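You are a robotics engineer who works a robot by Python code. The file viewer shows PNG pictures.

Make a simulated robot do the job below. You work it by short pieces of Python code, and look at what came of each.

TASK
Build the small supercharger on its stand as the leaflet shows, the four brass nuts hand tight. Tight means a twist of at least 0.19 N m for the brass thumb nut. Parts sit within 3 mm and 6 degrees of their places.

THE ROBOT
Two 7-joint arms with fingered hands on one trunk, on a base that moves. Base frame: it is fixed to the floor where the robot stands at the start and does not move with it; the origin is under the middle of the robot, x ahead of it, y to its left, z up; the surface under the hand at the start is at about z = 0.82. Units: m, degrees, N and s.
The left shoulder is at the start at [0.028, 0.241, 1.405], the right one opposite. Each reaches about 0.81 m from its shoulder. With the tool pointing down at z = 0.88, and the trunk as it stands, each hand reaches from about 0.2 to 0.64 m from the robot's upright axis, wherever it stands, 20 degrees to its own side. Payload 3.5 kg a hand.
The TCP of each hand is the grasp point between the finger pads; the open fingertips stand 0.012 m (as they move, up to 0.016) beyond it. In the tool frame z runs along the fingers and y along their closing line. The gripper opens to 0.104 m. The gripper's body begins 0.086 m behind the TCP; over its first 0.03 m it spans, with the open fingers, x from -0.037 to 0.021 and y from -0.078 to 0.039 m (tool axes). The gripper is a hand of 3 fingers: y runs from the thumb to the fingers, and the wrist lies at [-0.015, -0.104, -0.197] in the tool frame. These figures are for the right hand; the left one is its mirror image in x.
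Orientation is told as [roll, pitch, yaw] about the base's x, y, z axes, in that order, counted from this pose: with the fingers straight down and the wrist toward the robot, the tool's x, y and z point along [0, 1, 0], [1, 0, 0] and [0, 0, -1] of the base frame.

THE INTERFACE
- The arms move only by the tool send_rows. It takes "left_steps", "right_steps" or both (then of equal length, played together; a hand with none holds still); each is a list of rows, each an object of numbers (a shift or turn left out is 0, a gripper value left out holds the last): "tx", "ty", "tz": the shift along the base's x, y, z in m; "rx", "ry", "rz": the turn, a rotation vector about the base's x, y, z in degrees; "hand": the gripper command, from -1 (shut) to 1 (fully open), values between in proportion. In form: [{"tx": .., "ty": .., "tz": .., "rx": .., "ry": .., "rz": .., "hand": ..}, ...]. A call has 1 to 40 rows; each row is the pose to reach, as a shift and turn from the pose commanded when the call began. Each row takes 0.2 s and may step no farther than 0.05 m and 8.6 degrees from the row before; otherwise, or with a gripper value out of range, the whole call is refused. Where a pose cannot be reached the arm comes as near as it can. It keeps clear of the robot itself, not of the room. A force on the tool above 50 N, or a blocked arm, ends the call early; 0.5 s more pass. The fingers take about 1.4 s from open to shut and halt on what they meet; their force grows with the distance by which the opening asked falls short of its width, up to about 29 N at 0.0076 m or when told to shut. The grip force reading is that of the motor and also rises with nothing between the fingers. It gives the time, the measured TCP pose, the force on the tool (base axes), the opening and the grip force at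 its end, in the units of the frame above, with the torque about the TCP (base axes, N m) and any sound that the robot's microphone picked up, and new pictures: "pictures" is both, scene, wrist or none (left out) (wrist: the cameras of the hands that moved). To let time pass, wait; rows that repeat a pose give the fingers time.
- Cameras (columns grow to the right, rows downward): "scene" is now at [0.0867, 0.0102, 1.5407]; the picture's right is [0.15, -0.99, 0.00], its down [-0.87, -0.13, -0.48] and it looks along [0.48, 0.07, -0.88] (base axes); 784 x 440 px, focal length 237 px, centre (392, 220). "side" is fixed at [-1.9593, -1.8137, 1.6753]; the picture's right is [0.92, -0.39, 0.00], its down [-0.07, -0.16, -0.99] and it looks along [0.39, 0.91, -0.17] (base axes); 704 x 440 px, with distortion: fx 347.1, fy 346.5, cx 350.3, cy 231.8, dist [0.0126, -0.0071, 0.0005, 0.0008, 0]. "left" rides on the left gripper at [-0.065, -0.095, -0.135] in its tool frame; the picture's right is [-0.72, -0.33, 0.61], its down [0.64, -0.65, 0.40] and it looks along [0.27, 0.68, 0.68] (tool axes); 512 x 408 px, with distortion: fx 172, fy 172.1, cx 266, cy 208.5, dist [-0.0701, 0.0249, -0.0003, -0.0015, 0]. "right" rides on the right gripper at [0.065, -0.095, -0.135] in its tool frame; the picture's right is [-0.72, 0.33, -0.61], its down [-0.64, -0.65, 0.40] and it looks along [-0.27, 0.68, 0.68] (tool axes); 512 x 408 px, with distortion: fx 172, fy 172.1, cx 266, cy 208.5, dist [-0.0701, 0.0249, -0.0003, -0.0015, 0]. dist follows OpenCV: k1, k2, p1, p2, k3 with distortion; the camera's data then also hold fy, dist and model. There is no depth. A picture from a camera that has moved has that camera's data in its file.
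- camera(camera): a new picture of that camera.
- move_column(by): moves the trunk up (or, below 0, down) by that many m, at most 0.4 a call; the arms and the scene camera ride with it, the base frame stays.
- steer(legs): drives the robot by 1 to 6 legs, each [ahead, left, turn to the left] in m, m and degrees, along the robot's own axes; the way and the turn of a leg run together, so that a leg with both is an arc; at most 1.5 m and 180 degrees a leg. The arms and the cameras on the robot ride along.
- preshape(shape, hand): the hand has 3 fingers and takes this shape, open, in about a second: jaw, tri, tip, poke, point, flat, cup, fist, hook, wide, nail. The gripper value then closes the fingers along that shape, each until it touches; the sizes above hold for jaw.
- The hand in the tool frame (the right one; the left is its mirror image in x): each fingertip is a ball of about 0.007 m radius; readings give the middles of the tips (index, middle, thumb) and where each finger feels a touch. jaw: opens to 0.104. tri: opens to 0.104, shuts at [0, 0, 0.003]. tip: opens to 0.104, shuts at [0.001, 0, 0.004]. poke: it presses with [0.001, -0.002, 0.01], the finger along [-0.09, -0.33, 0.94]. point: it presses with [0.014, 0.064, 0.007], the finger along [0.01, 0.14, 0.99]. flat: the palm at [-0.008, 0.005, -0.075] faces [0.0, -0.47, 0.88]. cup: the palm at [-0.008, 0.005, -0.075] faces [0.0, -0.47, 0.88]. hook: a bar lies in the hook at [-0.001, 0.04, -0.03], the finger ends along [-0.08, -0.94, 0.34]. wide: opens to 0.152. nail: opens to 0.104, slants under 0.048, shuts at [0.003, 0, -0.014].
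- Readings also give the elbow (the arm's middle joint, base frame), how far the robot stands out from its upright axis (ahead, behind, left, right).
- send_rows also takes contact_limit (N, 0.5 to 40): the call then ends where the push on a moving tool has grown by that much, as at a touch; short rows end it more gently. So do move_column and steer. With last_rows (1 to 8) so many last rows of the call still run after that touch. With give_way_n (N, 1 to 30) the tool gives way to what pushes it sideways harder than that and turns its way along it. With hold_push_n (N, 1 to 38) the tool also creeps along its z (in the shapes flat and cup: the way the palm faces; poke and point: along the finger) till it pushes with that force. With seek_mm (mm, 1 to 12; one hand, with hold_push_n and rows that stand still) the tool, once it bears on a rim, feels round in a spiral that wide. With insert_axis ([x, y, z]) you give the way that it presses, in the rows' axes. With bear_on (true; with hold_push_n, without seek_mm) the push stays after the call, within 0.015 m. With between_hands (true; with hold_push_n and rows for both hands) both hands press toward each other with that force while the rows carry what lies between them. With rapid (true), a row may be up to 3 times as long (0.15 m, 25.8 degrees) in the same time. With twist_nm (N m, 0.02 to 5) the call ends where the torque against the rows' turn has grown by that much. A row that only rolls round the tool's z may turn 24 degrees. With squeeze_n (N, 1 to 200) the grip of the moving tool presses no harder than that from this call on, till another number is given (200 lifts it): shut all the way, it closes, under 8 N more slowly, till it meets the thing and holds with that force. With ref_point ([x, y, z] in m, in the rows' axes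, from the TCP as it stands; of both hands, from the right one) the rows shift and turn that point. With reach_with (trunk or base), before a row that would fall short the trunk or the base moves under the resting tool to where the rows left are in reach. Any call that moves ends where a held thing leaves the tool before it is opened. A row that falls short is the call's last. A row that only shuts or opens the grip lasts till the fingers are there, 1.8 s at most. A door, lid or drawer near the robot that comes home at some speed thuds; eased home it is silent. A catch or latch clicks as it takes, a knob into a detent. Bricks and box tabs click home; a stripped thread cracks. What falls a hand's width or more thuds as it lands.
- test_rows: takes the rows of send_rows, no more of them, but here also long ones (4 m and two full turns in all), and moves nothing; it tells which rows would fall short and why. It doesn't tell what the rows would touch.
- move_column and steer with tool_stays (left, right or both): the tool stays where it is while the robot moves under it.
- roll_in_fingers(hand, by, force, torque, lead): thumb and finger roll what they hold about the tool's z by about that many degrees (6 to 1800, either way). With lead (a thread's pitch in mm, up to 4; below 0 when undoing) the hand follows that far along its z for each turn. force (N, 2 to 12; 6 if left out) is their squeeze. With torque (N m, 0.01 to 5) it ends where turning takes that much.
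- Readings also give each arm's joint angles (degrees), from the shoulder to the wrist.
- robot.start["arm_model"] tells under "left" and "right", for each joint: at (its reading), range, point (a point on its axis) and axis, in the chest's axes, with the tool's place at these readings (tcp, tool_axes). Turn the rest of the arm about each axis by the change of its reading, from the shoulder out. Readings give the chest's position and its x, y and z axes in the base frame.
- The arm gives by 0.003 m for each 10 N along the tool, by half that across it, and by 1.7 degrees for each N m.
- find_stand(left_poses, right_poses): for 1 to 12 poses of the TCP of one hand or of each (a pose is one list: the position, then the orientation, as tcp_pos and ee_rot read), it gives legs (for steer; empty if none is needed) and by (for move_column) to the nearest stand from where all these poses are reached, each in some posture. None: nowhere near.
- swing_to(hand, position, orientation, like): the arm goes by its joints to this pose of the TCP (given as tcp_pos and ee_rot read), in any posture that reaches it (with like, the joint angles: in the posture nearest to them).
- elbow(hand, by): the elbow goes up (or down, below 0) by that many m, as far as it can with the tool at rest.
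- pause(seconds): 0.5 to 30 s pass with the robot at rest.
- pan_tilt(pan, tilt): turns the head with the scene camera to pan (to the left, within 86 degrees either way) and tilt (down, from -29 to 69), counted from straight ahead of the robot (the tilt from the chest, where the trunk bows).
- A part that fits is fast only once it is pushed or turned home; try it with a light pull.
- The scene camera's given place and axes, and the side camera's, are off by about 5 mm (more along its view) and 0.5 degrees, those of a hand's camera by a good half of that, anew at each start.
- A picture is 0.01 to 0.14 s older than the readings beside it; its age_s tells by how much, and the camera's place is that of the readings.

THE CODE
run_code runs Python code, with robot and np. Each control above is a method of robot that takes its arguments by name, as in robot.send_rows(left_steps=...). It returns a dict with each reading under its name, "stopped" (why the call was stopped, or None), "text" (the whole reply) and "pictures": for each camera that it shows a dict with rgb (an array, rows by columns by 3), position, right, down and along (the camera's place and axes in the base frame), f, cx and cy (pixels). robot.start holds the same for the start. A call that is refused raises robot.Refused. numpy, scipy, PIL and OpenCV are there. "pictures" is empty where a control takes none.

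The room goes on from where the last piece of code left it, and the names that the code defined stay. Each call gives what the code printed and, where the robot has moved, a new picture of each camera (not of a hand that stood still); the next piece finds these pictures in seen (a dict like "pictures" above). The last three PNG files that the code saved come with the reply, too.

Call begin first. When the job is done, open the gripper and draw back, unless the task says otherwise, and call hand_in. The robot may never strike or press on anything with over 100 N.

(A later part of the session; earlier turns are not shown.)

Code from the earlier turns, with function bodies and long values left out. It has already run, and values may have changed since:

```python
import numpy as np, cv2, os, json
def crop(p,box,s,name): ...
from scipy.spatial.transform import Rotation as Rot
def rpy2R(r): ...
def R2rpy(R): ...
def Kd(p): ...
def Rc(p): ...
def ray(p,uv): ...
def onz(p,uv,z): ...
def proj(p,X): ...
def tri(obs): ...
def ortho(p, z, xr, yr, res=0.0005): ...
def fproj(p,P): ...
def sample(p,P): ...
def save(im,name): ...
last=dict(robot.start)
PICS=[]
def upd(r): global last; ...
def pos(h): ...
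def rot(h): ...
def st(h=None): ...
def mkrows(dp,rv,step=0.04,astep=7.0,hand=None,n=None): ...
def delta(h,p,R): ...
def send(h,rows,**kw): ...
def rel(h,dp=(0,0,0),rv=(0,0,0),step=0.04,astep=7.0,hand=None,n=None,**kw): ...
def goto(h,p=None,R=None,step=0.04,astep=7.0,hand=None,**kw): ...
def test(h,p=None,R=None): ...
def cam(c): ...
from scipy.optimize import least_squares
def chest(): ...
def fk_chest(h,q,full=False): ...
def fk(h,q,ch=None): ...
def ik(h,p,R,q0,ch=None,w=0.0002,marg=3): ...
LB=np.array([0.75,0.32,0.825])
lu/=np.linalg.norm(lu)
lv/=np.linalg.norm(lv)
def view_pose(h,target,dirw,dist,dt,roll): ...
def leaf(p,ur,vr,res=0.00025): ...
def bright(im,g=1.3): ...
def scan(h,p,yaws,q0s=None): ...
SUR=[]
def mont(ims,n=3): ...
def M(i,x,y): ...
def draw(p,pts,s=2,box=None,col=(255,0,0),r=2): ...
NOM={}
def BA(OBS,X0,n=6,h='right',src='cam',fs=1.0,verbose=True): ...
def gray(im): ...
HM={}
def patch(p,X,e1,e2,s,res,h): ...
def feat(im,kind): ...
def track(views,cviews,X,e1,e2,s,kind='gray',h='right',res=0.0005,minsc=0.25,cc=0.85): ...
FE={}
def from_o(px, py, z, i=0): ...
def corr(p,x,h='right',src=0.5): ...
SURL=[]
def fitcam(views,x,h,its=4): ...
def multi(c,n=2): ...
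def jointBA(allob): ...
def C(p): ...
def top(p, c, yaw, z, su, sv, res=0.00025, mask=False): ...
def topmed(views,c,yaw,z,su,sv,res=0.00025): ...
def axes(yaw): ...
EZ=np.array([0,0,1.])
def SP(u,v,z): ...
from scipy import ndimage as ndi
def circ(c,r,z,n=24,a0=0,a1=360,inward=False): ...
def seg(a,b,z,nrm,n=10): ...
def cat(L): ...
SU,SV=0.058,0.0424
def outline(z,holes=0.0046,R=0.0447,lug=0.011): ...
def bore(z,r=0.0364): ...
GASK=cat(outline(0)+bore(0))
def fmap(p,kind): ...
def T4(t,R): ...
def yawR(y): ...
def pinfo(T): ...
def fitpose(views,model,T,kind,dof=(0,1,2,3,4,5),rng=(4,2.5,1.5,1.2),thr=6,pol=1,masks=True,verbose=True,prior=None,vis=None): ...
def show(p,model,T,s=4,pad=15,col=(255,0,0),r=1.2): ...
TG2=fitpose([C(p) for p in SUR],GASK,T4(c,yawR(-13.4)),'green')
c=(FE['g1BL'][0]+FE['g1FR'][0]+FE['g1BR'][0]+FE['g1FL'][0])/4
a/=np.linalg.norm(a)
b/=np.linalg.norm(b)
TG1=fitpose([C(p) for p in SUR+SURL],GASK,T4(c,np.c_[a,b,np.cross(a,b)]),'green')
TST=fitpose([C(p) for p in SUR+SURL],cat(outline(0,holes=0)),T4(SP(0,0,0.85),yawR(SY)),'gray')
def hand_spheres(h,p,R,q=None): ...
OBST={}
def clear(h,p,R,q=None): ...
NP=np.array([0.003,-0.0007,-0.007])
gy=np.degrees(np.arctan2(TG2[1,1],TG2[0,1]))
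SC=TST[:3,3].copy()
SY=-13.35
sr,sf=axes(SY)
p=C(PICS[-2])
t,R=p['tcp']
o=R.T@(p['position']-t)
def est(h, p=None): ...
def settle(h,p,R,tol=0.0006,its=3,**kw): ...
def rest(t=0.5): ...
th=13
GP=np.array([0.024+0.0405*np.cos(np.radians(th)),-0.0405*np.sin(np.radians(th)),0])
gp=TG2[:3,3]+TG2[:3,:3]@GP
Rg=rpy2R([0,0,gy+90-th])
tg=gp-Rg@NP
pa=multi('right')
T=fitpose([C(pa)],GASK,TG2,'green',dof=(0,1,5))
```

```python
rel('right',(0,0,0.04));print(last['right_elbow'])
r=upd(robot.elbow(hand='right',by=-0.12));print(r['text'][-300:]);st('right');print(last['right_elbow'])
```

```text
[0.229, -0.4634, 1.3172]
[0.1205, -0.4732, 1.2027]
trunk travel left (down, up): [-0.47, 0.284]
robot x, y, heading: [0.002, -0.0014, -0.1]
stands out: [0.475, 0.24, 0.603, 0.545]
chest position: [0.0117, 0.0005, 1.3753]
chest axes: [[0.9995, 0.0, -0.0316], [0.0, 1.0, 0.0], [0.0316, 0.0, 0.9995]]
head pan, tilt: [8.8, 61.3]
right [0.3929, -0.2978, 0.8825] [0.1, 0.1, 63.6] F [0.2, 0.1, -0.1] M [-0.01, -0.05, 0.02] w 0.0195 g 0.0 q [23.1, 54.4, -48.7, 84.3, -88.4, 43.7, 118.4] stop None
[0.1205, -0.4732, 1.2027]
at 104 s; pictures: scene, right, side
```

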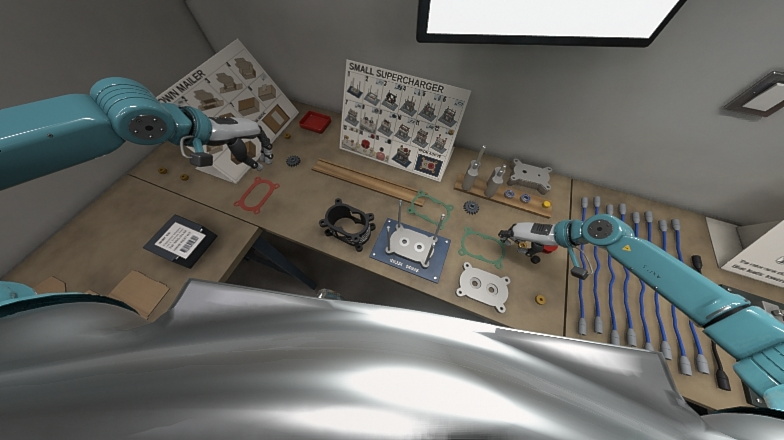

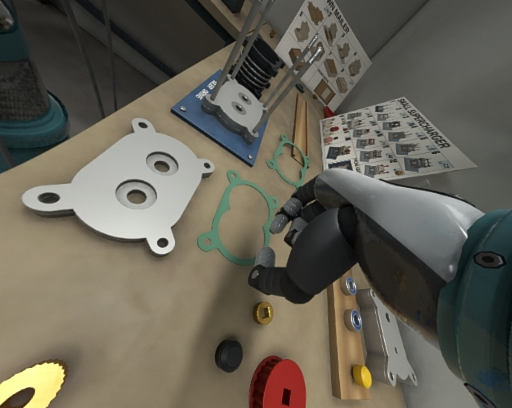

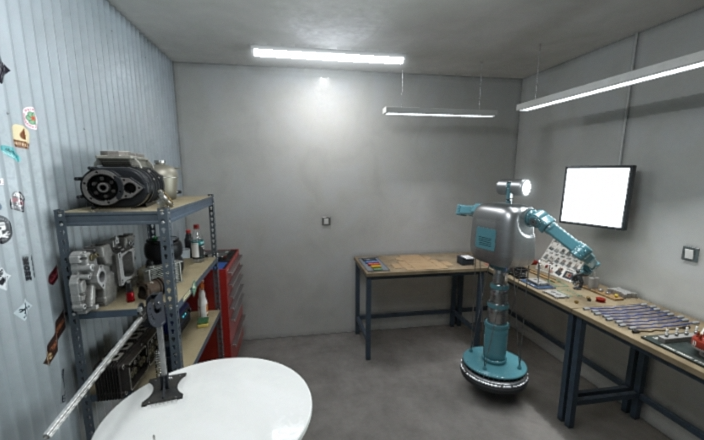

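```python
goto('right',[0.40,-0.33,1.08],Rg)
def swing(h,p,R,q0):
    R=np.array(R,float);R=rpy2R(R) if R.shape==(3,) else R
    q,e=ik(h,np.array(p),R,np.array(q0,float));print(q,e)
    r=upd(robot.swing_to(hand=h,position=[float(a) for a in p],orientation=[float(a) for a in R2rpy(R)],like=[float(a) for a in q]));st(h)
swing('right',[0.40,-0.33,1.08],Rg,[23,70,-45,100,90,-45,-60])
goto('right',tg+[0,0,0.2],Rg)
t0,_=est('right')
for i in range(1,9):
    rel('right',(0,0,-0.02));t,A=est('right');print(i,((t-t0-[0,0,-0.02*i])*1000).round(1),R2rpy(A).round(2),last['right_joint angles'],last['chest position'])
```

```text
goto err [ 0.0086 -0.0007 -0.0004] [ 0.3  0.2 -0.4]
[ 33.2921  73.5359 -39.4749 105.3131 100.4333 -59.3194 -46.1772] 1.2180965200416395e-07
right [0.4012, -0.3304, 1.0795] [0.1, -0.2, 63.7] F [0.3, 0.1, 0.1] M [0.04, 0.02, 0.04] w 0.0195 g 0.1 q [32.1, 72.9, -38.2, 105.0, 100.2, -59.7, -46.5] stop None
1 [-0.2  0.5  0.7] [-0.06  0.21 63.79] [25.6, 66.1, -43.3, 103.5, 90.2, -50.5, -45.9] [0.0111, 0.0008, 1.3772]
2 [-1.3  1.7  0.7] [-0.03  0.18 63.8 ] [24.4, 64.2, -44.1, 101.0, 89.4, -49.0, -47.8] [0.0109, 0.0009, 1.3773]
3 [-0.7  2.3 -0.5] [-0.05  0.2  63.8 ] [23.3, 62.0, -44.8, 98.0, 88.9, -47.6, -50.3] [0.0111, 0.0009, 1.3772]
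4 [-2.2  3.9 -0.7] [-0.05  0.16 63.81] [22.2, 60.1, -45.4, 95.2, 88.6, -46.3, -52.7] [0.011, 0.0009, 1.3772]
5 [-1.8  4.3  0. ] [-0.02  0.21 63.81] [21.7, 57.7, -45.9, 91.7, 88.6, -45.4, -55.4] [0.011, 0.0009, 1.3773]
6 [-1.4  3.9  0.1] [-0.01  0.19 63.8 ] [21.1, 55.2, -46.2, 87.7, 89.1, -44.6, -58.8] [0.0109, 0.0009, 1.3773]
7 [-1.2  2.5 -0.2] [-0.01  0.15 63.78] [21.7, 53.7, -48.4, 83.9, 91.0, -42.8, -62.4] [0.0127, 0.0002, 1.3749]
8 [-1.2  3.2 -1.3] [-0.04  0.18 63.79] [21.2, 50.7, -48.4, 79.2, 91.7, -42.1, -66.3] [0.0126, 0.0002, 1.3749]
at 116 s; pictures: scene, right, side
```

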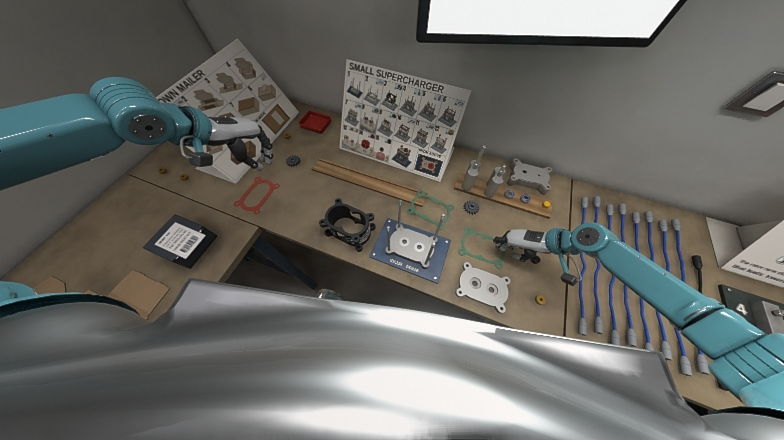

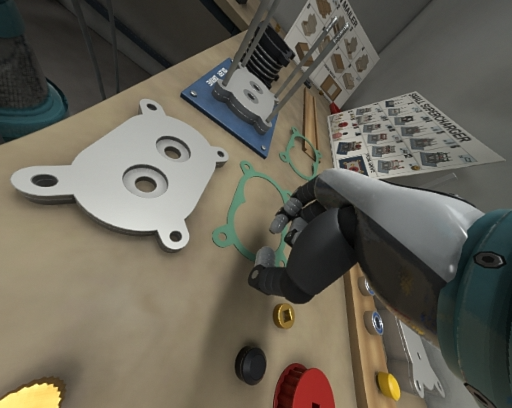

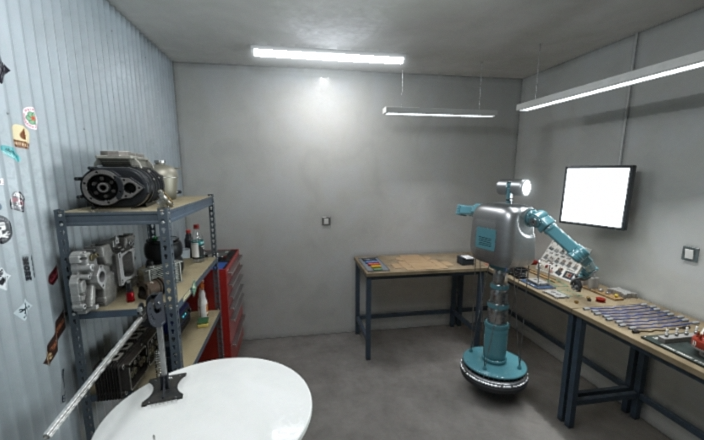

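```python
print(last['right_fingertips'])
e=settle('right',tg+[0,0,0.014],Rg);print(e)
e=settle('right',tg+[0,0,0.007],Rg);print(e);st('right')
pa=multi('right');T=fitpose([C(pa)],GASK,TG2,'green',dof=(0,1,5))
r=send('right',[{}]*6,hold_push_n=3);print(r['text'])
pb=multi('right')
save(mont([draw(C(p),[gp],5,(200,170,330,310)) for p in(pa,pb)],2),'a.png')
```

```text
[[0.0027, 0.017, -0.0142], [-0.0091, -0.0035, -0.0474], [0.0026, -0.0178, -0.0156]]
(array([-0.0022, -0.0003, -0.0009]), array([-0.315 ,  0.0515, -0.081 ]))
(array([-0.0008,  0.0003, -0.    ]), array([ 0.3048, -0.0095, -0.0738]))
right [0.3877, -0.2979, 0.8198] [-0.1, 0.3, 63.8] F [-0.1, -0.3, -0.3] M [-0.03, 0.01, -0.01] w 0.0195 g 0.0 q [20.9, 45.6, -47.6, 70.3, 93.9, -42.0, -74.2] stop None
pos [ 0.4102 -0.236   0.8205] yaw -12.49 tilt(x,y) 0.00 0.45 n [93] mad 0.47 sd [0.18 0.29 0.22]
time: 121.2
left_tcp_pos: [0.4205, 0.3604, 1.099]
left_ee_rot: [0.3, 0.1, -20.2]
left_wrist_force: [0.3, 0.3, 0.0]
left_mean force: [0.0, -0.06, -0.21]
left_moment: [-0.01, 0.0, -0.01]
left_width: 0.0061
left_finger_force: 0.0
left_shape: jaw
left_fingertips: [[-0.0059, 0.0105, 0.0035], [0.0113, 0.0106, 0.0036], [0.0, -0.0122, 0.0032]]
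left_joint angles: [52.5, 83.9, -63.8, 117.6, 68.8, -44.8, 18.9]
left_elbow: [0.0866, 0.5414, 1.3503]
right_tcp_pos: [0.3888, -0.297, 0.8129]
right_ee_rot: [-0.1, 0.3, 63.8]
right_wrist_force: [-0.1, 0.3, 0.9]
right_mean force: [-0.07, 0.03, -0.2]
right_moment: [0.01, -0.01, -0.02]
right_width: 0.0197
right_finger_force: 0.1
right_shape: nail
right_fingertips: [[0.0027, 0.017, -0.0142], [-0.0091, -0.0035, -0.0474], [0.0026, -0.0178, -0.0156]]
right_touch: [[0.0064, 0.0124, -0.0078], -, -]
right_joint angles: [20.9, 44.5, -47.4, 68.5, 94.3, -42.0, -75.7]
right_elbow: [0.1229, -0.4348, 1.1647]
right joints allow a turn about the tool's z of: [20.0, -60.0]
trunk travel left (down, up): [-0.47, 0.284]
robot x, y, heading: [0.002, -0.0014, -0.1]
stands out: [0.475, 0.24, 0.603, 0.511]
chest position: [0.0125, 0.0002, 1.3749]
chest axes: [[0.9995, 0.0, -0.0318], [0.0, 1.0, 0.0], [0.0318, 0.0, 0.9995]]
head pan, tilt: [8.8, 61.3]
at 121 s; pictures: scene, right, side, a.png
```

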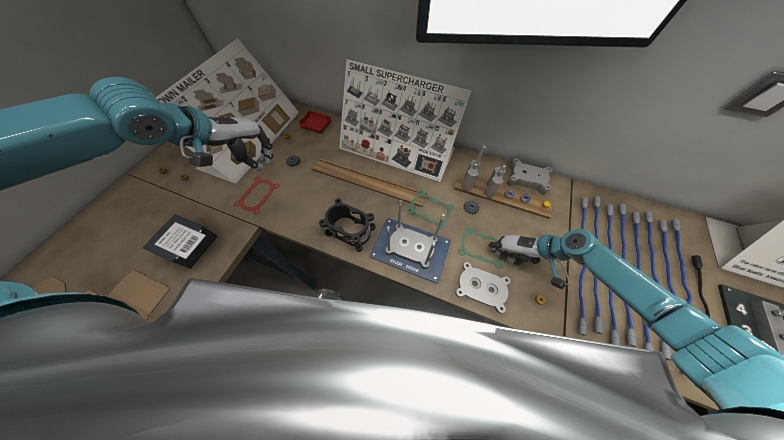

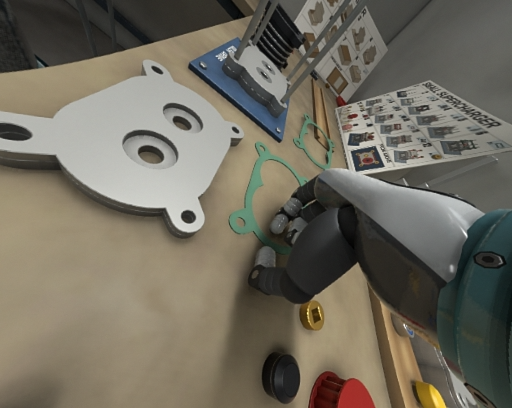

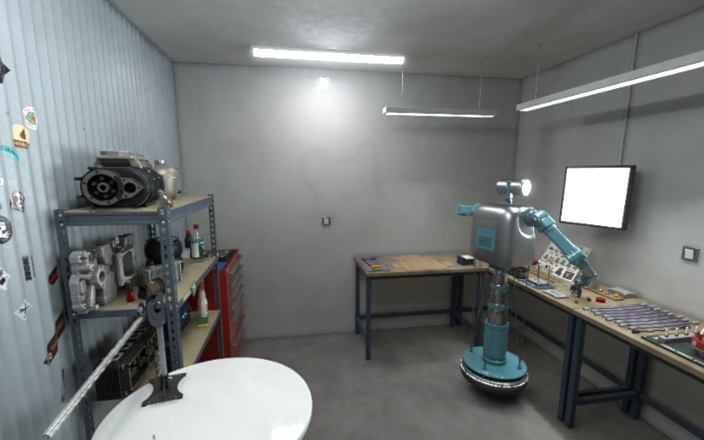

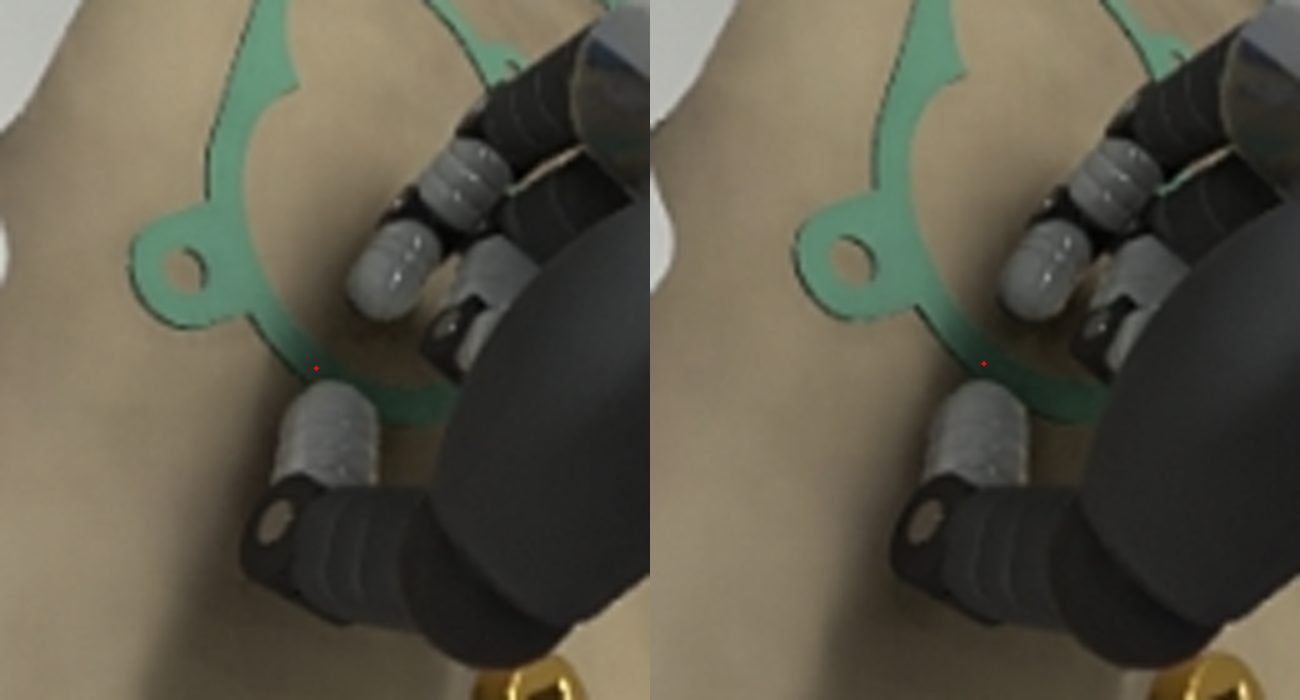

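```python
def st(h=None):
    for a in ([h] if h else ['left','right']):
        print(a,last[a+'_tcp_pos'],last[a+'_ee_rot'],'F',last[a+'_wrist_force'],'Fm',last.get(a+'_mean force'),'M',last[a+'_moment'],'w',last[a+'_width'],'g',last[a+'_finger_force'],'touch',last.get(a+'_touch'),'q',[round(x) for x in last[a+'_joint angles']],'stop',last.get('stopped'))
def upd(r):
    for k in [k for k in last if k.endswith('_touch') or k.endswith('mean force')]: del last[k]
    for k,v in r.items():
        if k!='pictures': last[k]=v
    known=('time','left_','right_','trunk','robot x','stands out','chest','head pan','right joints','left joints')
    ex_=[l for l in r['text'].split('\n') if l and not l.startswith(known)]
    if ex_: print('>>',' | '.join(ex_))
    return r
r=send('right',[{}]*6,hold_push_n=3);st('right')
r=send('right',[{'hand':-1}]*4,hold_push_n=3,squeeze_n=5);st('right');print(last['right_fingertips'])
r=rel('right',(0,0,0.04),step=0.008);st('right');print(last['right_fingertips'])
pb=multi('right')
crop(pb,(170,100,350,310),4,'a.png')
```

```text
right [0.3885, -0.2962, 0.8121] [-0.1, -0.1, 63.9] F [-0.9, 0.9, 3.2] Fm [-0.12, 0.37, 2.43] M [0.05, 0.01, -0.02] w 0.0192 g 0.1 touch [[0.0065, 0.0136, -0.0069], None, None] q [21, 44, -47, 68, 95, -42, -76] stop None
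right [0.3882, -0.2963, 0.8122] [-0.1, 0.0, 63.8] F [1.4, 0.2, 2.7] Fm [0.76, 0.08, 2.52] M [0.02, 0.0, -0.02] w 0.0033 g 5.3 touch [[0.0022, 0.006, -0.0081], None, [-0.0024, -0.0074, -0.0077]] q [21, 44, -47, 68, 95, -42, -76] stop None
[[0.0047, 0.0069, -0.014], [-0.0084, -0.0037, -0.0552], [0.0025, -0.0119, -0.0149]]
right [0.3868, -0.2977, 0.8526] [-0.2, 0.1, 63.8] F [-0.1, 0.2, -0.1] Fm None M [-0.01, 0.01, -0.03] w 0.0028 g 5.4 touch [[-0.0011, 0.0004, -0.0082], None, [-0.0009, -0.0063, -0.0068]] q [21, 50, -47, 79, 92, -43, -67] stop None
[[0.0038, 0.0068, -0.0131], [-0.0089, -0.0037, -0.0571], [0.003, -0.0122, -0.0149]]
at 126 s; pictures: scene, right, side, a.png
```

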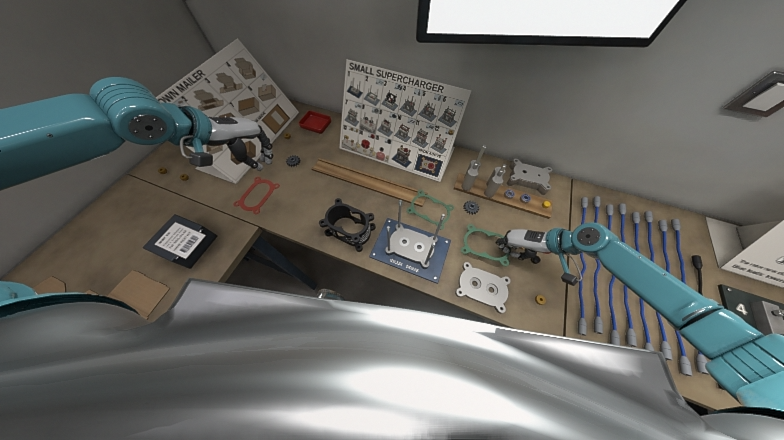

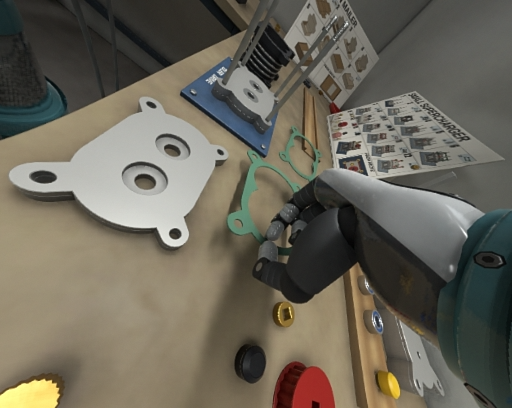

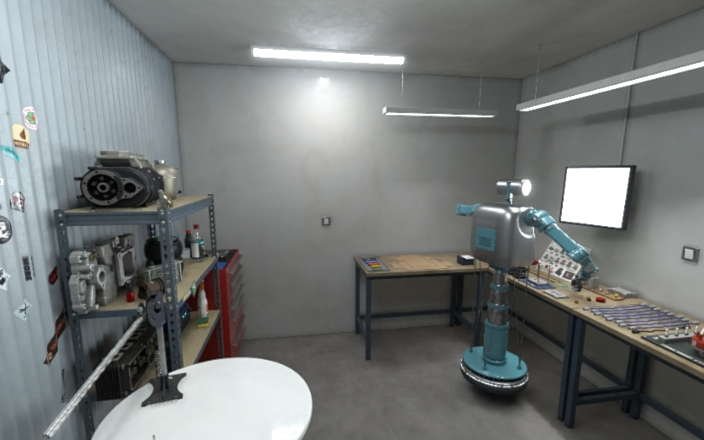

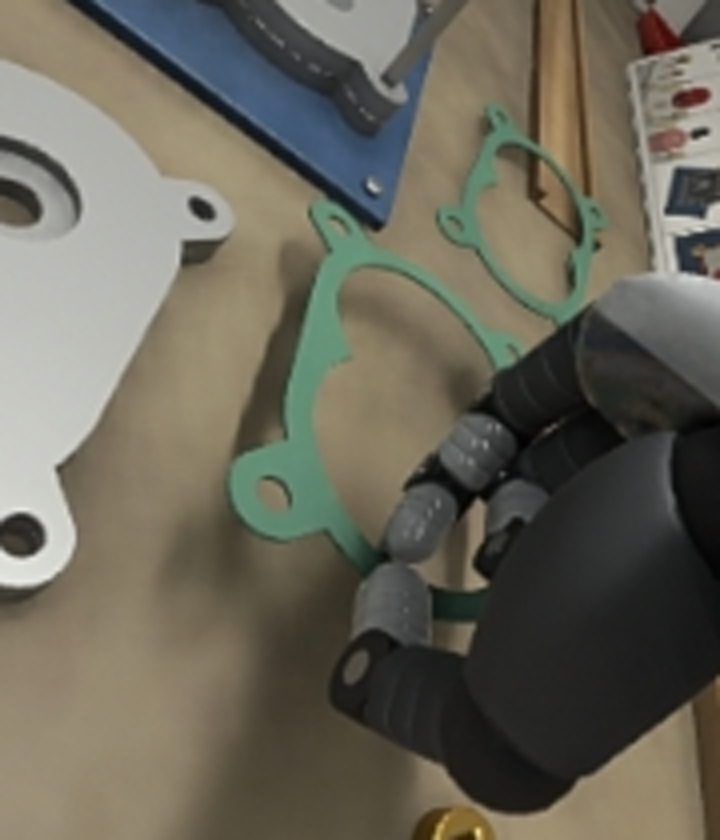

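```python
m=np.zeros((408,512),np.uint8);cv2.fillPoly(m,[np.array([(512,195),(440,185),(335,162),(312,172),(290,195),(263,225),(248,272),(285,305),(340,292),(400,360),(450,408),(512,408)])],1);HM['right']=m
def toolT(p):
    q=corr(p,np.zeros(6)+p.get('dx',0),p['h']);R=Rc(q)@NOM[p['h']][1].T
    return T4(q['position']-R@NOM[p['h']][0],R)
T=TG2.copy();T[2,3]+=0.04;T[:2,3]+=[-0.0015,-0.0015]
T=fitpose([C(pb)],GASK,T,'green',rng=(6,4,2.5,1.5,1.2))
HG=np.linalg.inv(toolT(pb))@T
a=show(C(pb),GASK,T)
rel('right',(0,0.03,0.19),step=0.02);st('right')
pb=multi('right');T=fitpose([C(pb)],GASK,toolT(pb)@HG,'green');print(np.linalg.inv(toolT(pb))@T,HG)
# left camera pose looking at the stud tips from the left
for yaw,p in ((-70,[0.43,0.14,1.02]),(-50,[0.45,0.15,1.02]),(-13,[0.47,0.16,1.0])):
    R=rpy2R([0,0,yaw]);pc=dict(position=np.array(p)+R@NOM['left'][0],f=172,cx=266,cy=208.5,dist=SURL[0]['dist']);pc['right'],pc['down'],pc['along']=(R@NOM['left'][1]).T
    print(yaw,clear('left',p,R),fproj(pc,np.array([SP(a*SU,b*SV,1.0) for a in(1,-1) for b in(1,-1)])).round(0).tolist())
save(mont([a,show(C(pb),GASK,T)],2),'a.png')
```

```text
pos [ 0.4101 -0.2271  0.8538] yaw -7.89 tilt(x,y) -9.21 -2.54 n [62] mad 0.46 sd [1.43 1.98 2.39 1.18 0.66 0.55]
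>> heard: thud | stopped in row 9 (right hand): the held thing left the tool; the commanded pose is now the measured one
STOPPED: stopped in row 9 (right hand): the held thing left the tool; the commanded pose is now the measured one
right [0.3872, -0.2758, 0.9906] [-0.1, 0.0, 63.8] F [-0.4, 0.1, 0.6] Fm None M [-0.06, -0.01, -0.02] w 0.0 g 5.2 touch None q [26, 64, -44, 105, 86, -51, -41] stop stopped in row 9 (right hand): the held thing left the tool; the commanded pose is now the measured one
pos [ 0.4162 -0.1987  0.9792] yaw -6.61 tilt(x,y) -7.24 -15.96 n [15] mad 0.13 sd [1.22 1.31 1.68 0.68 1.58 0.46]
[[-0.3473 -0.9377 -0.0105  0.0084]
 [-0.8916  0.3337 -0.3061  0.0821]
 [ 0.2905 -0.097  -0.9519  0.011 ]
 [ 0.      0.      0.      1.    ]] [[-0.3233 -0.9384  0.1223  0.0113]
 [-0.9439  0.3105 -0.1127  0.073 ]
 [ 0.0678 -0.1519 -0.9861 -0.0022]
 [ 0.      0.      0.      1.    ]]
-70 {'studs': (0.081, 0), 'leaf': (0.306, 2)} [[282.0, 122.0], [330.0, 96.0], [275.0, 176.0], [335.0, 155.0]]
-50 {'studs': (0.098, 0), 'leaf': (0.283, 2)} [[339.0, 90.0], [416.0, 63.0], [313.0, 157.0], [392.0, 152.0]]
-13 {'studs': (0.119, 1), 'leaf': (0.255, 2)} [[682.0, -48.0], [-100.0, -100.0], [399.0, 155.0], [590.0, 241.0]]
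at 128 s; pictures: scene, right, side, a.png
```

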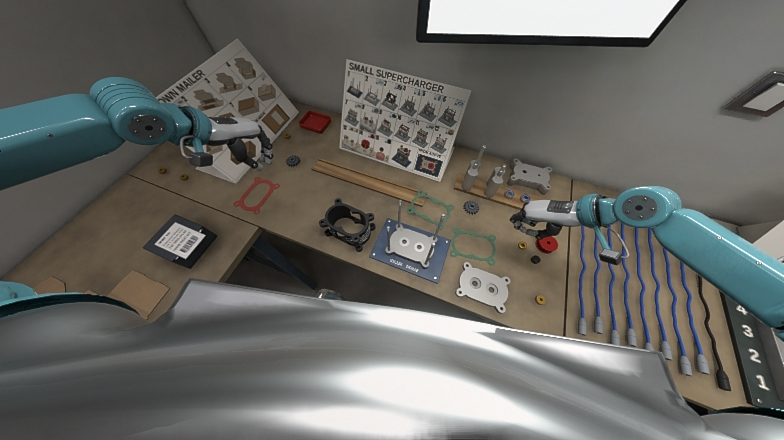

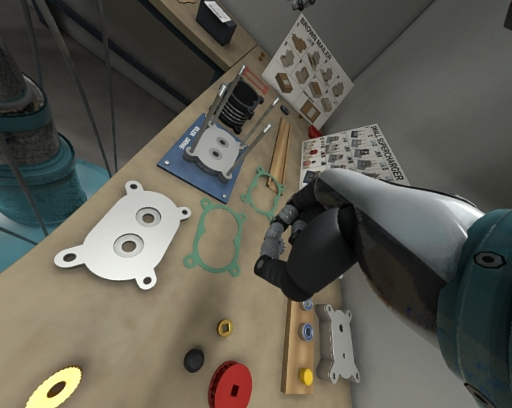

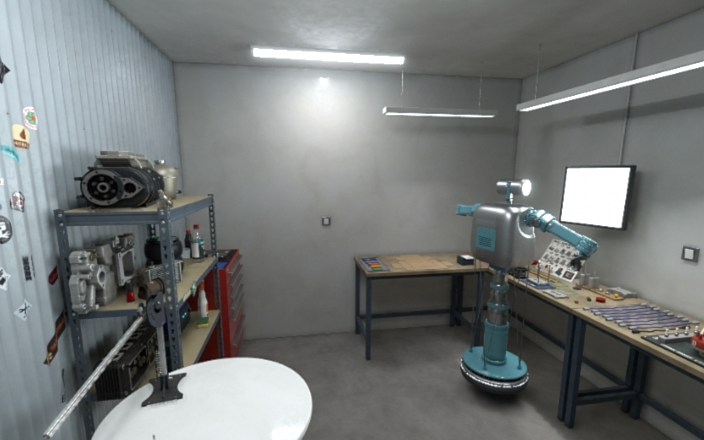

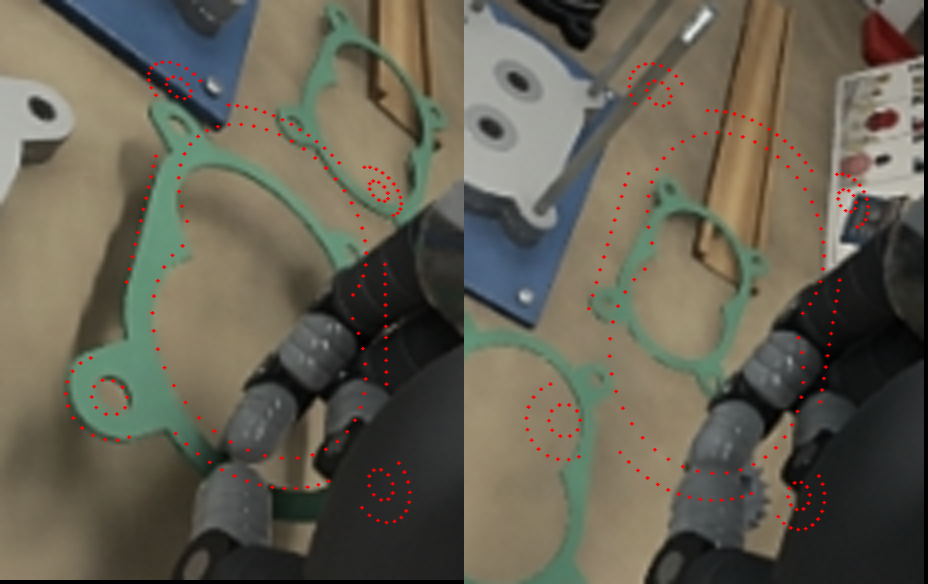

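```python
pk=[p for p in PICS if p.get('h')=='right'][-2];print(pk['tcp'][0])
best=[]
for ang in (5,10,15,20):
    Tt=toolT(pk);piv=Tt[:3,3]+Tt[:3,:3]@[0.003,-0.003,-0.0075]
    Rr=Rot.from_rotvec(Tt[:3,0]*np.radians(ang)).as_matrix()@TG2[:3,:3]
    T=fitpose([C(pk)],GASK,T4(piv-Rr@GP,Rr),'green',rng=(4,3,2.5,1.5,1.2));best.append(T)
    print(ang,[(T[:3,3]+T[:3,:3]@[a*SU,b*SV,0]).round(4).tolist() for a in(1,-1) for b in(1,-1)])
T0=TG2.copy();T0[:2,3]+=[0.002,0.025]
TG2=fitpose([C(pb)],GASK,T0,'green',dof=(0,1,5),rng=(8,5,3,2,1.2))
save(mont([show(C(pk),GASK,best[2]),show(C(pb),GASK,TG2)],2),'a.png')
```

```text
[ 0.3868 -0.2977  0.8526]
pos [ 0.4077 -0.2397  0.8524] yaw -13.00 tilt(x,y) 0.53 7.01 n [108] mad 0.47 sd [1.05 1.43 1.75 0.62 0.37 0.31]
5 [[0.4359, -0.3053, 0.8602], [0.3533, -0.2863, 0.8586], [0.4621, -0.1932, 0.8462], [0.3795, -0.1741, 0.8446]]
pos [ 0.4084 -0.2386  0.8505] yaw -12.75 tilt(x,y) 1.11 6.52 n [108] mad 0.56 sd [1.25 1.67 2.08 0.76 0.51 0.34]
10 [[0.437, -0.3042, 0.8575], [0.3543, -0.2855, 0.857], [0.4625, -0.1918, 0.8441], [0.3798, -0.1731, 0.8436]]
pos [ 0.4055 -0.2436  0.8528] yaw -13.37 tilt(x,y) 1.89 11.30 n [51] mad 0.38 sd [0.99 1.39 1.67 0.51 0.57 0.3 ]
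15 [[0.4334, -0.3087, 0.8649], [0.3509, -0.2891, 0.8638], [0.46, -0.1982, 0.8418], [0.3775, -0.1786, 0.8406]]
pos [ 0.4055 -0.2516  0.8522] yaw -15.40 tilt(x,y) 1.14 21.38 n [38] mad 0.30 sd [0.98 1.51 1.52 0.46 1.08 0.53]
20 [[0.4301, -0.3144, 0.877], [0.3487, -0.292, 0.8697], [0.4623, -0.2113, 0.8348], [0.3809, -0.1888, 0.8275]]
pos [ 0.4106 -0.2065  0.8205] yaw -4.81 tilt(x,y) -0.06 0.44 n [200] mad 0.43 sd [0.15 0.18 0.17]
at 128 s; pictures: a.png
```

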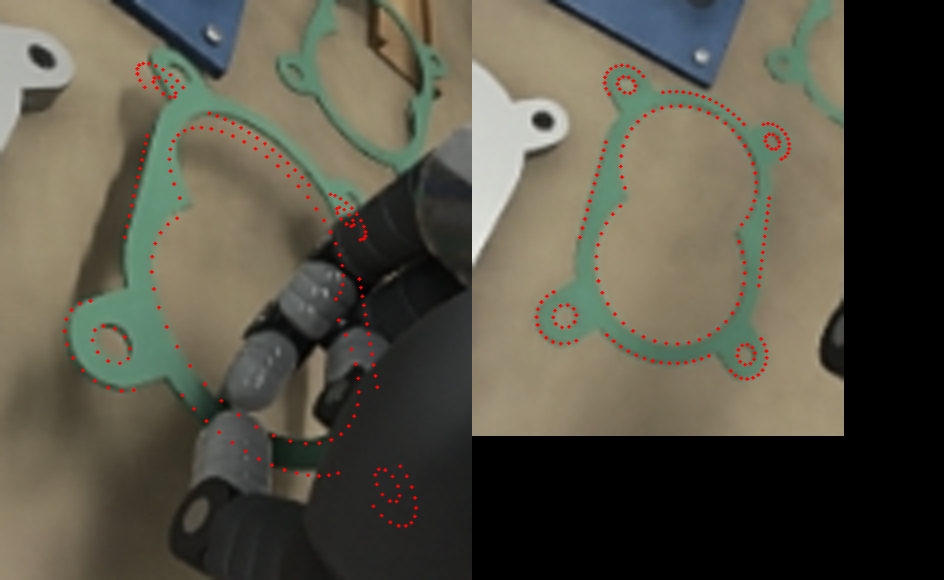

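```python
def uv_(P): d=np.array(P)-SC;return np.array([d@sr,d@sf,P[2]])
PLATE=cat(outline(0,holes=0)+[circ((s*0.024,0),0.0162,0,20,inward=True) for s in(1,-1)])
TPL=fitpose([C(p) for p in (SUR[0],SUR[9],SUR[3],SUR[2],pb,pa,pk)],PLATE,T4([0.2825,-0.2495,0.8335],yawR(-13.4)),'gray',dof=(0,1,2,5));print(uv_(TPL[:3,3]))
def yawof(T): return float(np.degrees(np.arctan2(T[1,1],T[0,1])))
def nail_pick(h,gp,yaw,zs=0.820,sq=5,g=-0.63,check=None):
    R=rpy2R([0,0,yaw]);n=NP*[1 if h=='right' else -1,1,1];tg=np.r_[gp[:2],zs]-R@n
    send(h,[{'hand':g}])
    goto(h,tg+[0,0,0.03],R,step=0.025)
    settle(h,tg+[0,0,0.012],R,tol=0.001,its=2);e=settle(h,tg+[0,0,0.004],R,its=3);print('settle',e[0])
    if check: check()
    for i in range(3):
        send(h,[{}]*6,hold_push_n=3)
        if last[h+'_mean force'][2]>1.8: break
    st(h)
    send(h,[{'hand':-1}]*4,hold_push_n=3,squeeze_n=sq);st(h);print(last[h+'_fingertips'])
GP=np.array([0.0645,0,0]);gp=TG2[:3,3]+TG2[:3,:3]@GP
nail_pick('right',gp,yawof(TG2)+90,sq=8)
rel('right',(0,0,0.022),step=0.003);st('right')
def held(h,GP,Rrel,model,kind,angs=(0,5,10),n=2):
    p=multi(h,n);Tt=toolT(p);piv=Tt[:3,3]+Tt[:3,:3]@[0.003*(1 if h=='right' else -1),-0.002,-0.0075]
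    for ang in angs:
        Rr=Rot.from_rotvec(Tt[:3,0]*np.radians(ang)).as_matrix()@Tt[:3,:3]@Rrel
        T=fitpose([C(p)],model,T4(piv-Rr@GP,Rr),kind,rng=(4,3,2.5,1.5,1.2))
    return p,T
Rrel=rot('right').T@TG2[:3,:3]
p,T=held('right',GP,Rrel,GASK,'green',(5,));a=show(C(p),GASK,T)
rest(3);p,T=held('right',GP,Rrel,GASK,'green',(5,));st('right')
save(mont([a,show(C(p),GASK,T)],2),'a.png')
```

```text
pos [ 0.2794 -0.2446  0.8339] yaw -13.45 tilt(x,y) 0.00 0.00 n [17, 15, 35, 35, 28, 26, 27] mad 0.25 sd [0.05 0.12 0.08 0.12]
[ 0.2478 -0.0382  0.8339]
goto err [-0.0004  0.0032 -0.0015] [-0.2  0.2 -0. ]
settle [-0.0001 -0.0002  0.0005]
right [0.4075, -0.2703, 0.8134] [0.2, -0.1, 84.9] F [-2.3, 0.4, 3.4] Fm [-1.21, 0.82, 3.19] M [0.07, -0.03, 0.02] w 0.0185 g 0.1 touch [[0.0057, 0.0122, -0.0064], None, None] q [31, 34, -48, 52, 94, -60, -97] stop None
right [0.4077, -0.2707, 0.8131] [0.2, 0.0, 84.9] F [-0.5, 0.3, 2.1] Fm [0.06, 0.4, 2.01] M [0.05, 0.01, -0.01] w 0.0027 g 7.7 touch [[0.0018, 0.004, -0.0081], None, [-0.0011, -0.0068, -0.0083]] q [31, 34, -48, 52, 94, -60, -97] stop None
[[0.0042, 0.0056, -0.0141], [-0.0088, -0.0034, -0.0559], [0.0028, -0.0122, -0.0146]]
right [0.4077, -0.2707, 0.8348] [0.2, 0.1, 84.9] F [-0.7, 0.0, -1.8] Fm None M [-0.04, -0.04, -0.02] w 0.0015 g 7.6 touch [[-0.0002, 0.0014, -0.0071], None, [-0.0007, -0.0071, -0.0068]] q [31, 37, -48, 59, 93, -60, -92] stop None
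pos [ 0.4064 -0.2088  0.8363] yaw -0.52 tilt(x,y) 3.47 3.04 n [88] mad 0.37 sd [0.34 1.26 1.16 0.42 0.5  0.18]
pos [ 0.408  -0.209   0.8351] yaw -2.00 tilt(x,y) 1.37 4.35 n [90] mad 0.46 sd [0.49 1.87 1.72 0.61 0.55 0.24]
right [0.4076, -0.2706, 0.8347] [0.2, 0.1, 84.9] F [-0.1, 0.2, -0.2] Fm [-0.14, -0.06, 0.01] M [0.0, 0.02, 0.0] w 0.0015 g 8.5 touch [[-0.0001, 0.001, -0.0074], None, [0.0001, -0.0071, -0.0061]] q [30, 37, -48, 59, 93, -60, -92] stop None
at 144 s; pictures: scene, right, side, a.png
```

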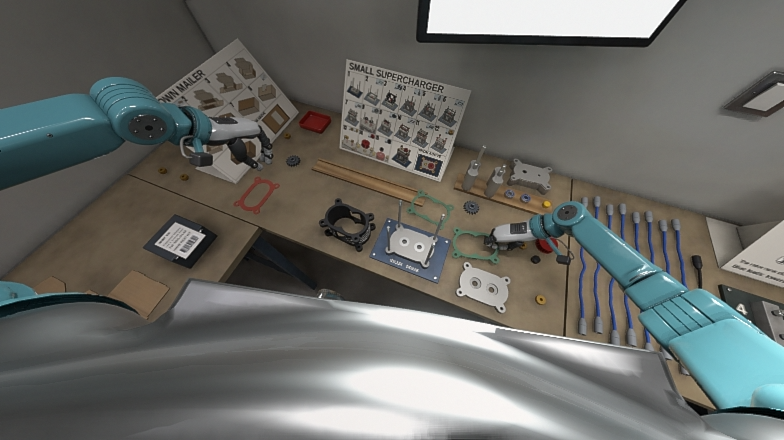

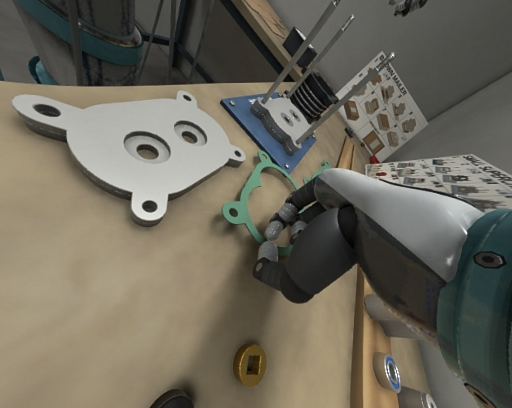

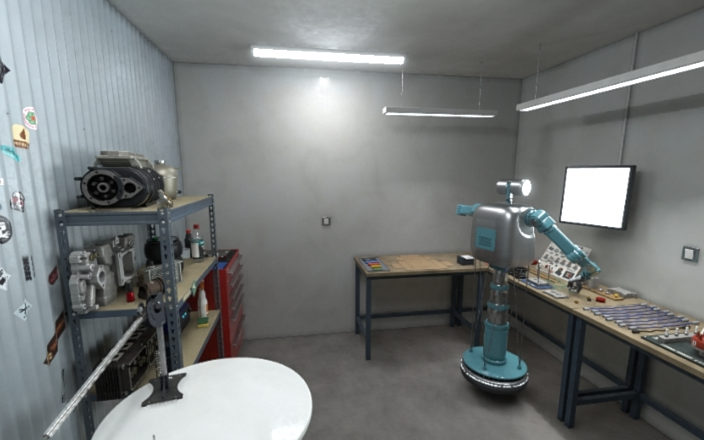

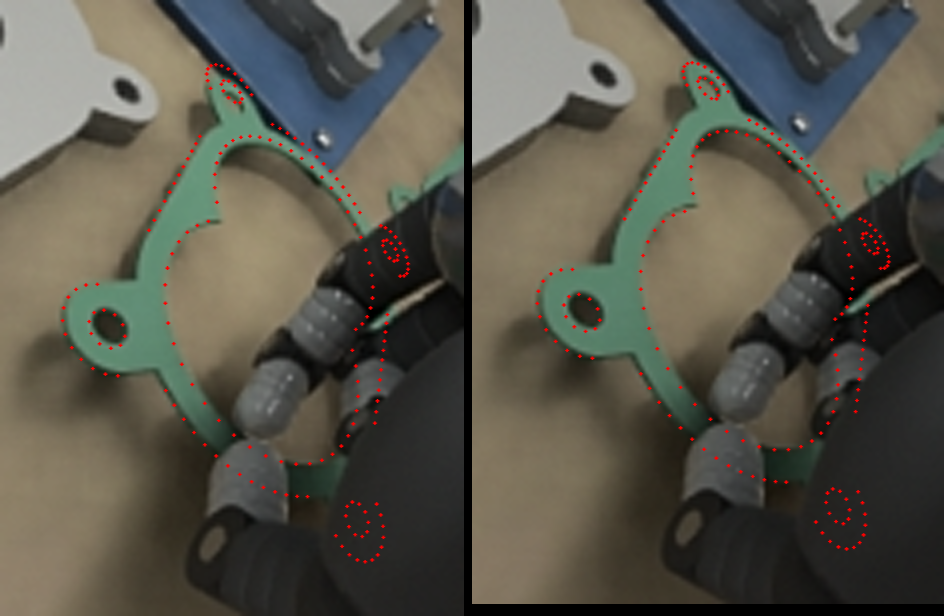

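```python
rel('right',(0,0,0.008),step=0.003)
c0=T[:3,3]+[0,0,0.008];c1=SP(0.248,0.030,c0[2])
dy=-103.35-yawof(T)
r=rel('right',c1-c0,(0,0,dy),n=38,ref_point=[float(a) for a in c0-pos('right')]);st('right')
p,T=held('right',GP,Rrel,GASK,'green',(5,));print(uv_(T[:3,3]))
save(show(C(p),GASK,T),'a.png')
```

```text
right [0.285, -0.2529, 0.8409] [0.2, 0.0, -16.2] F [0.0, 0.0, 0.0] Fm None M [0.01, 0.0, -0.02] w 0.0016 g 8.0 touch [[-0.0009, 0.0007, -0.0072], None, [0.0, -0.0065, -0.0074]] q [-27, 10, -8, 113, -16, -51, 37] stop None
pos [ 0.345  -0.2734  0.842 ] yaw -111.34 tilt(x,y) 1.50 -3.14 n [97] mad 0.45 sd [1.8  0.98 1.74 0.76 0.58 0.29]
[0.2606 0.0324 0.842 ]
at 153 s; pictures: scene, right, side, a.png
```

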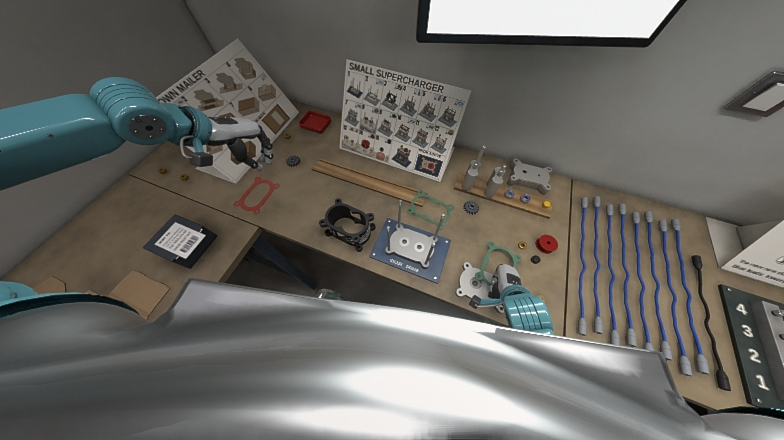

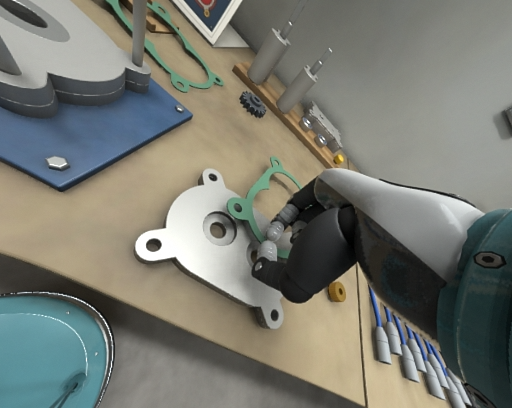

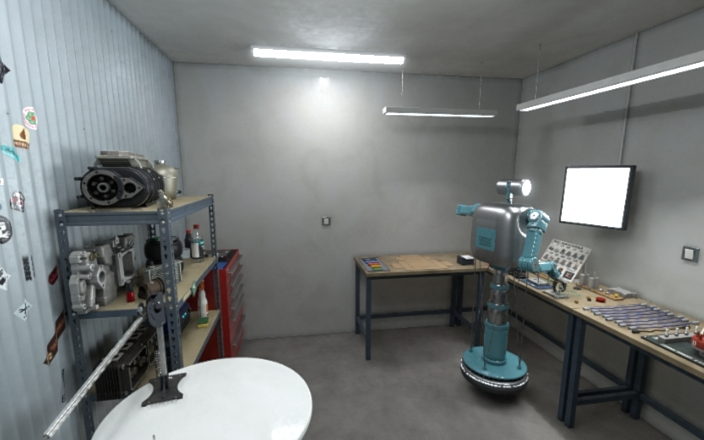

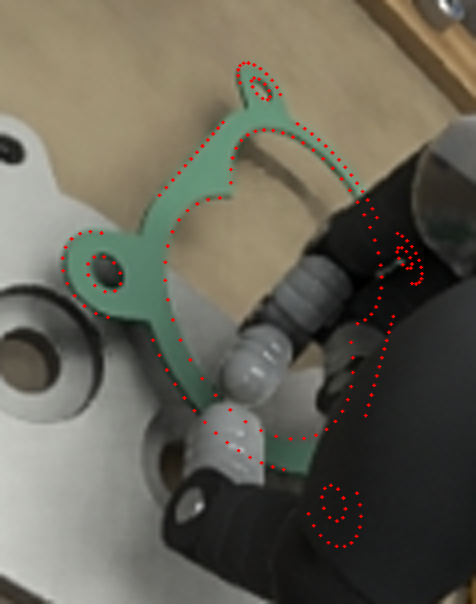

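```python
rel('right',-0.004*sr-0.001*sf,(0,0,7),n=5)
rel('right',(0,0,-0.0085),step=0.003);st('right')
send('right',[{'hand':-0.7}]);rel('right',(0,0,0.03),step=0.01);rel('right',(0.03,0,0.05))
pa=multi('right')
r=upd(robot.preshape(shape='jaw',hand='right'))
c=SP(0.248,0.030,0.831)
goto('right',c+[0,0,0.10],[0,0,SY+90]);st('right')
pb=multi('right')
m=np.zeros((408,512),np.uint8);cv2.fillPoly(m,[np.array([(512,195),(440,185),(335,162),(312,172),(270,192),(272,225),(300,235),(222,300),(232,330),(350,275),(400,360),(450,408),(512,408)])],1);HMopen={'right':m};pb['mask']=m
R_=Rot.from_rotvec(sr*np.radians(-8)).as_matrix()@yawR(-103.35)
TG2=fitpose([C(pa),C(pb)],GASK,T4(c,R_),'green',rng=(6,4,3,2,1.2));print(uv_(TG2[:3,3]))
save(mont([show(C(pa),GASK,TG2),show(C(pb),GASK,TG2)],2),'a.png')
```

```text
>> stopped in row 5 (right hand): the held thing left the tool; the commanded pose is now the measured one
STOPPED: stopped in row 5 (right hand): the held thing left the tool; the commanded pose is now the measured one
right [0.2856, -0.2492, 0.8327] [0.1, -0.1, -9.9] F [-0.1, 0.2, -0.3] Fm None M [-0.02, 0.0, -0.01] w 0.0001 g 7.7 touch None q [-26, 14, -10, 111, -12, -48, 34] stop None
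goto err [-0.001   0.0014 -0.0052] [0.  0.1 0.1]
right [0.3466, -0.262, 0.9362] [-0.1, 0.0, 76.5] F [0.7, -0.5, -1.2] Fm None M [0.0, 0.01, 0.02] w 0.0974 g 0.1 touch None q [12, 54, -32, 102, 83, -58, -59] stop None
pos [ 0.3518 -0.2583  0.8304] yaw -100.54 tilt(x,y) 3.15 -4.34 n [42, 31] mad 0.58 sd [0.57 0.45 0.57 0.66 0.51 0.45]
[0.2443 0.0354 0.8304]
at 164 s; pictures: scene, right, side, a.png
```

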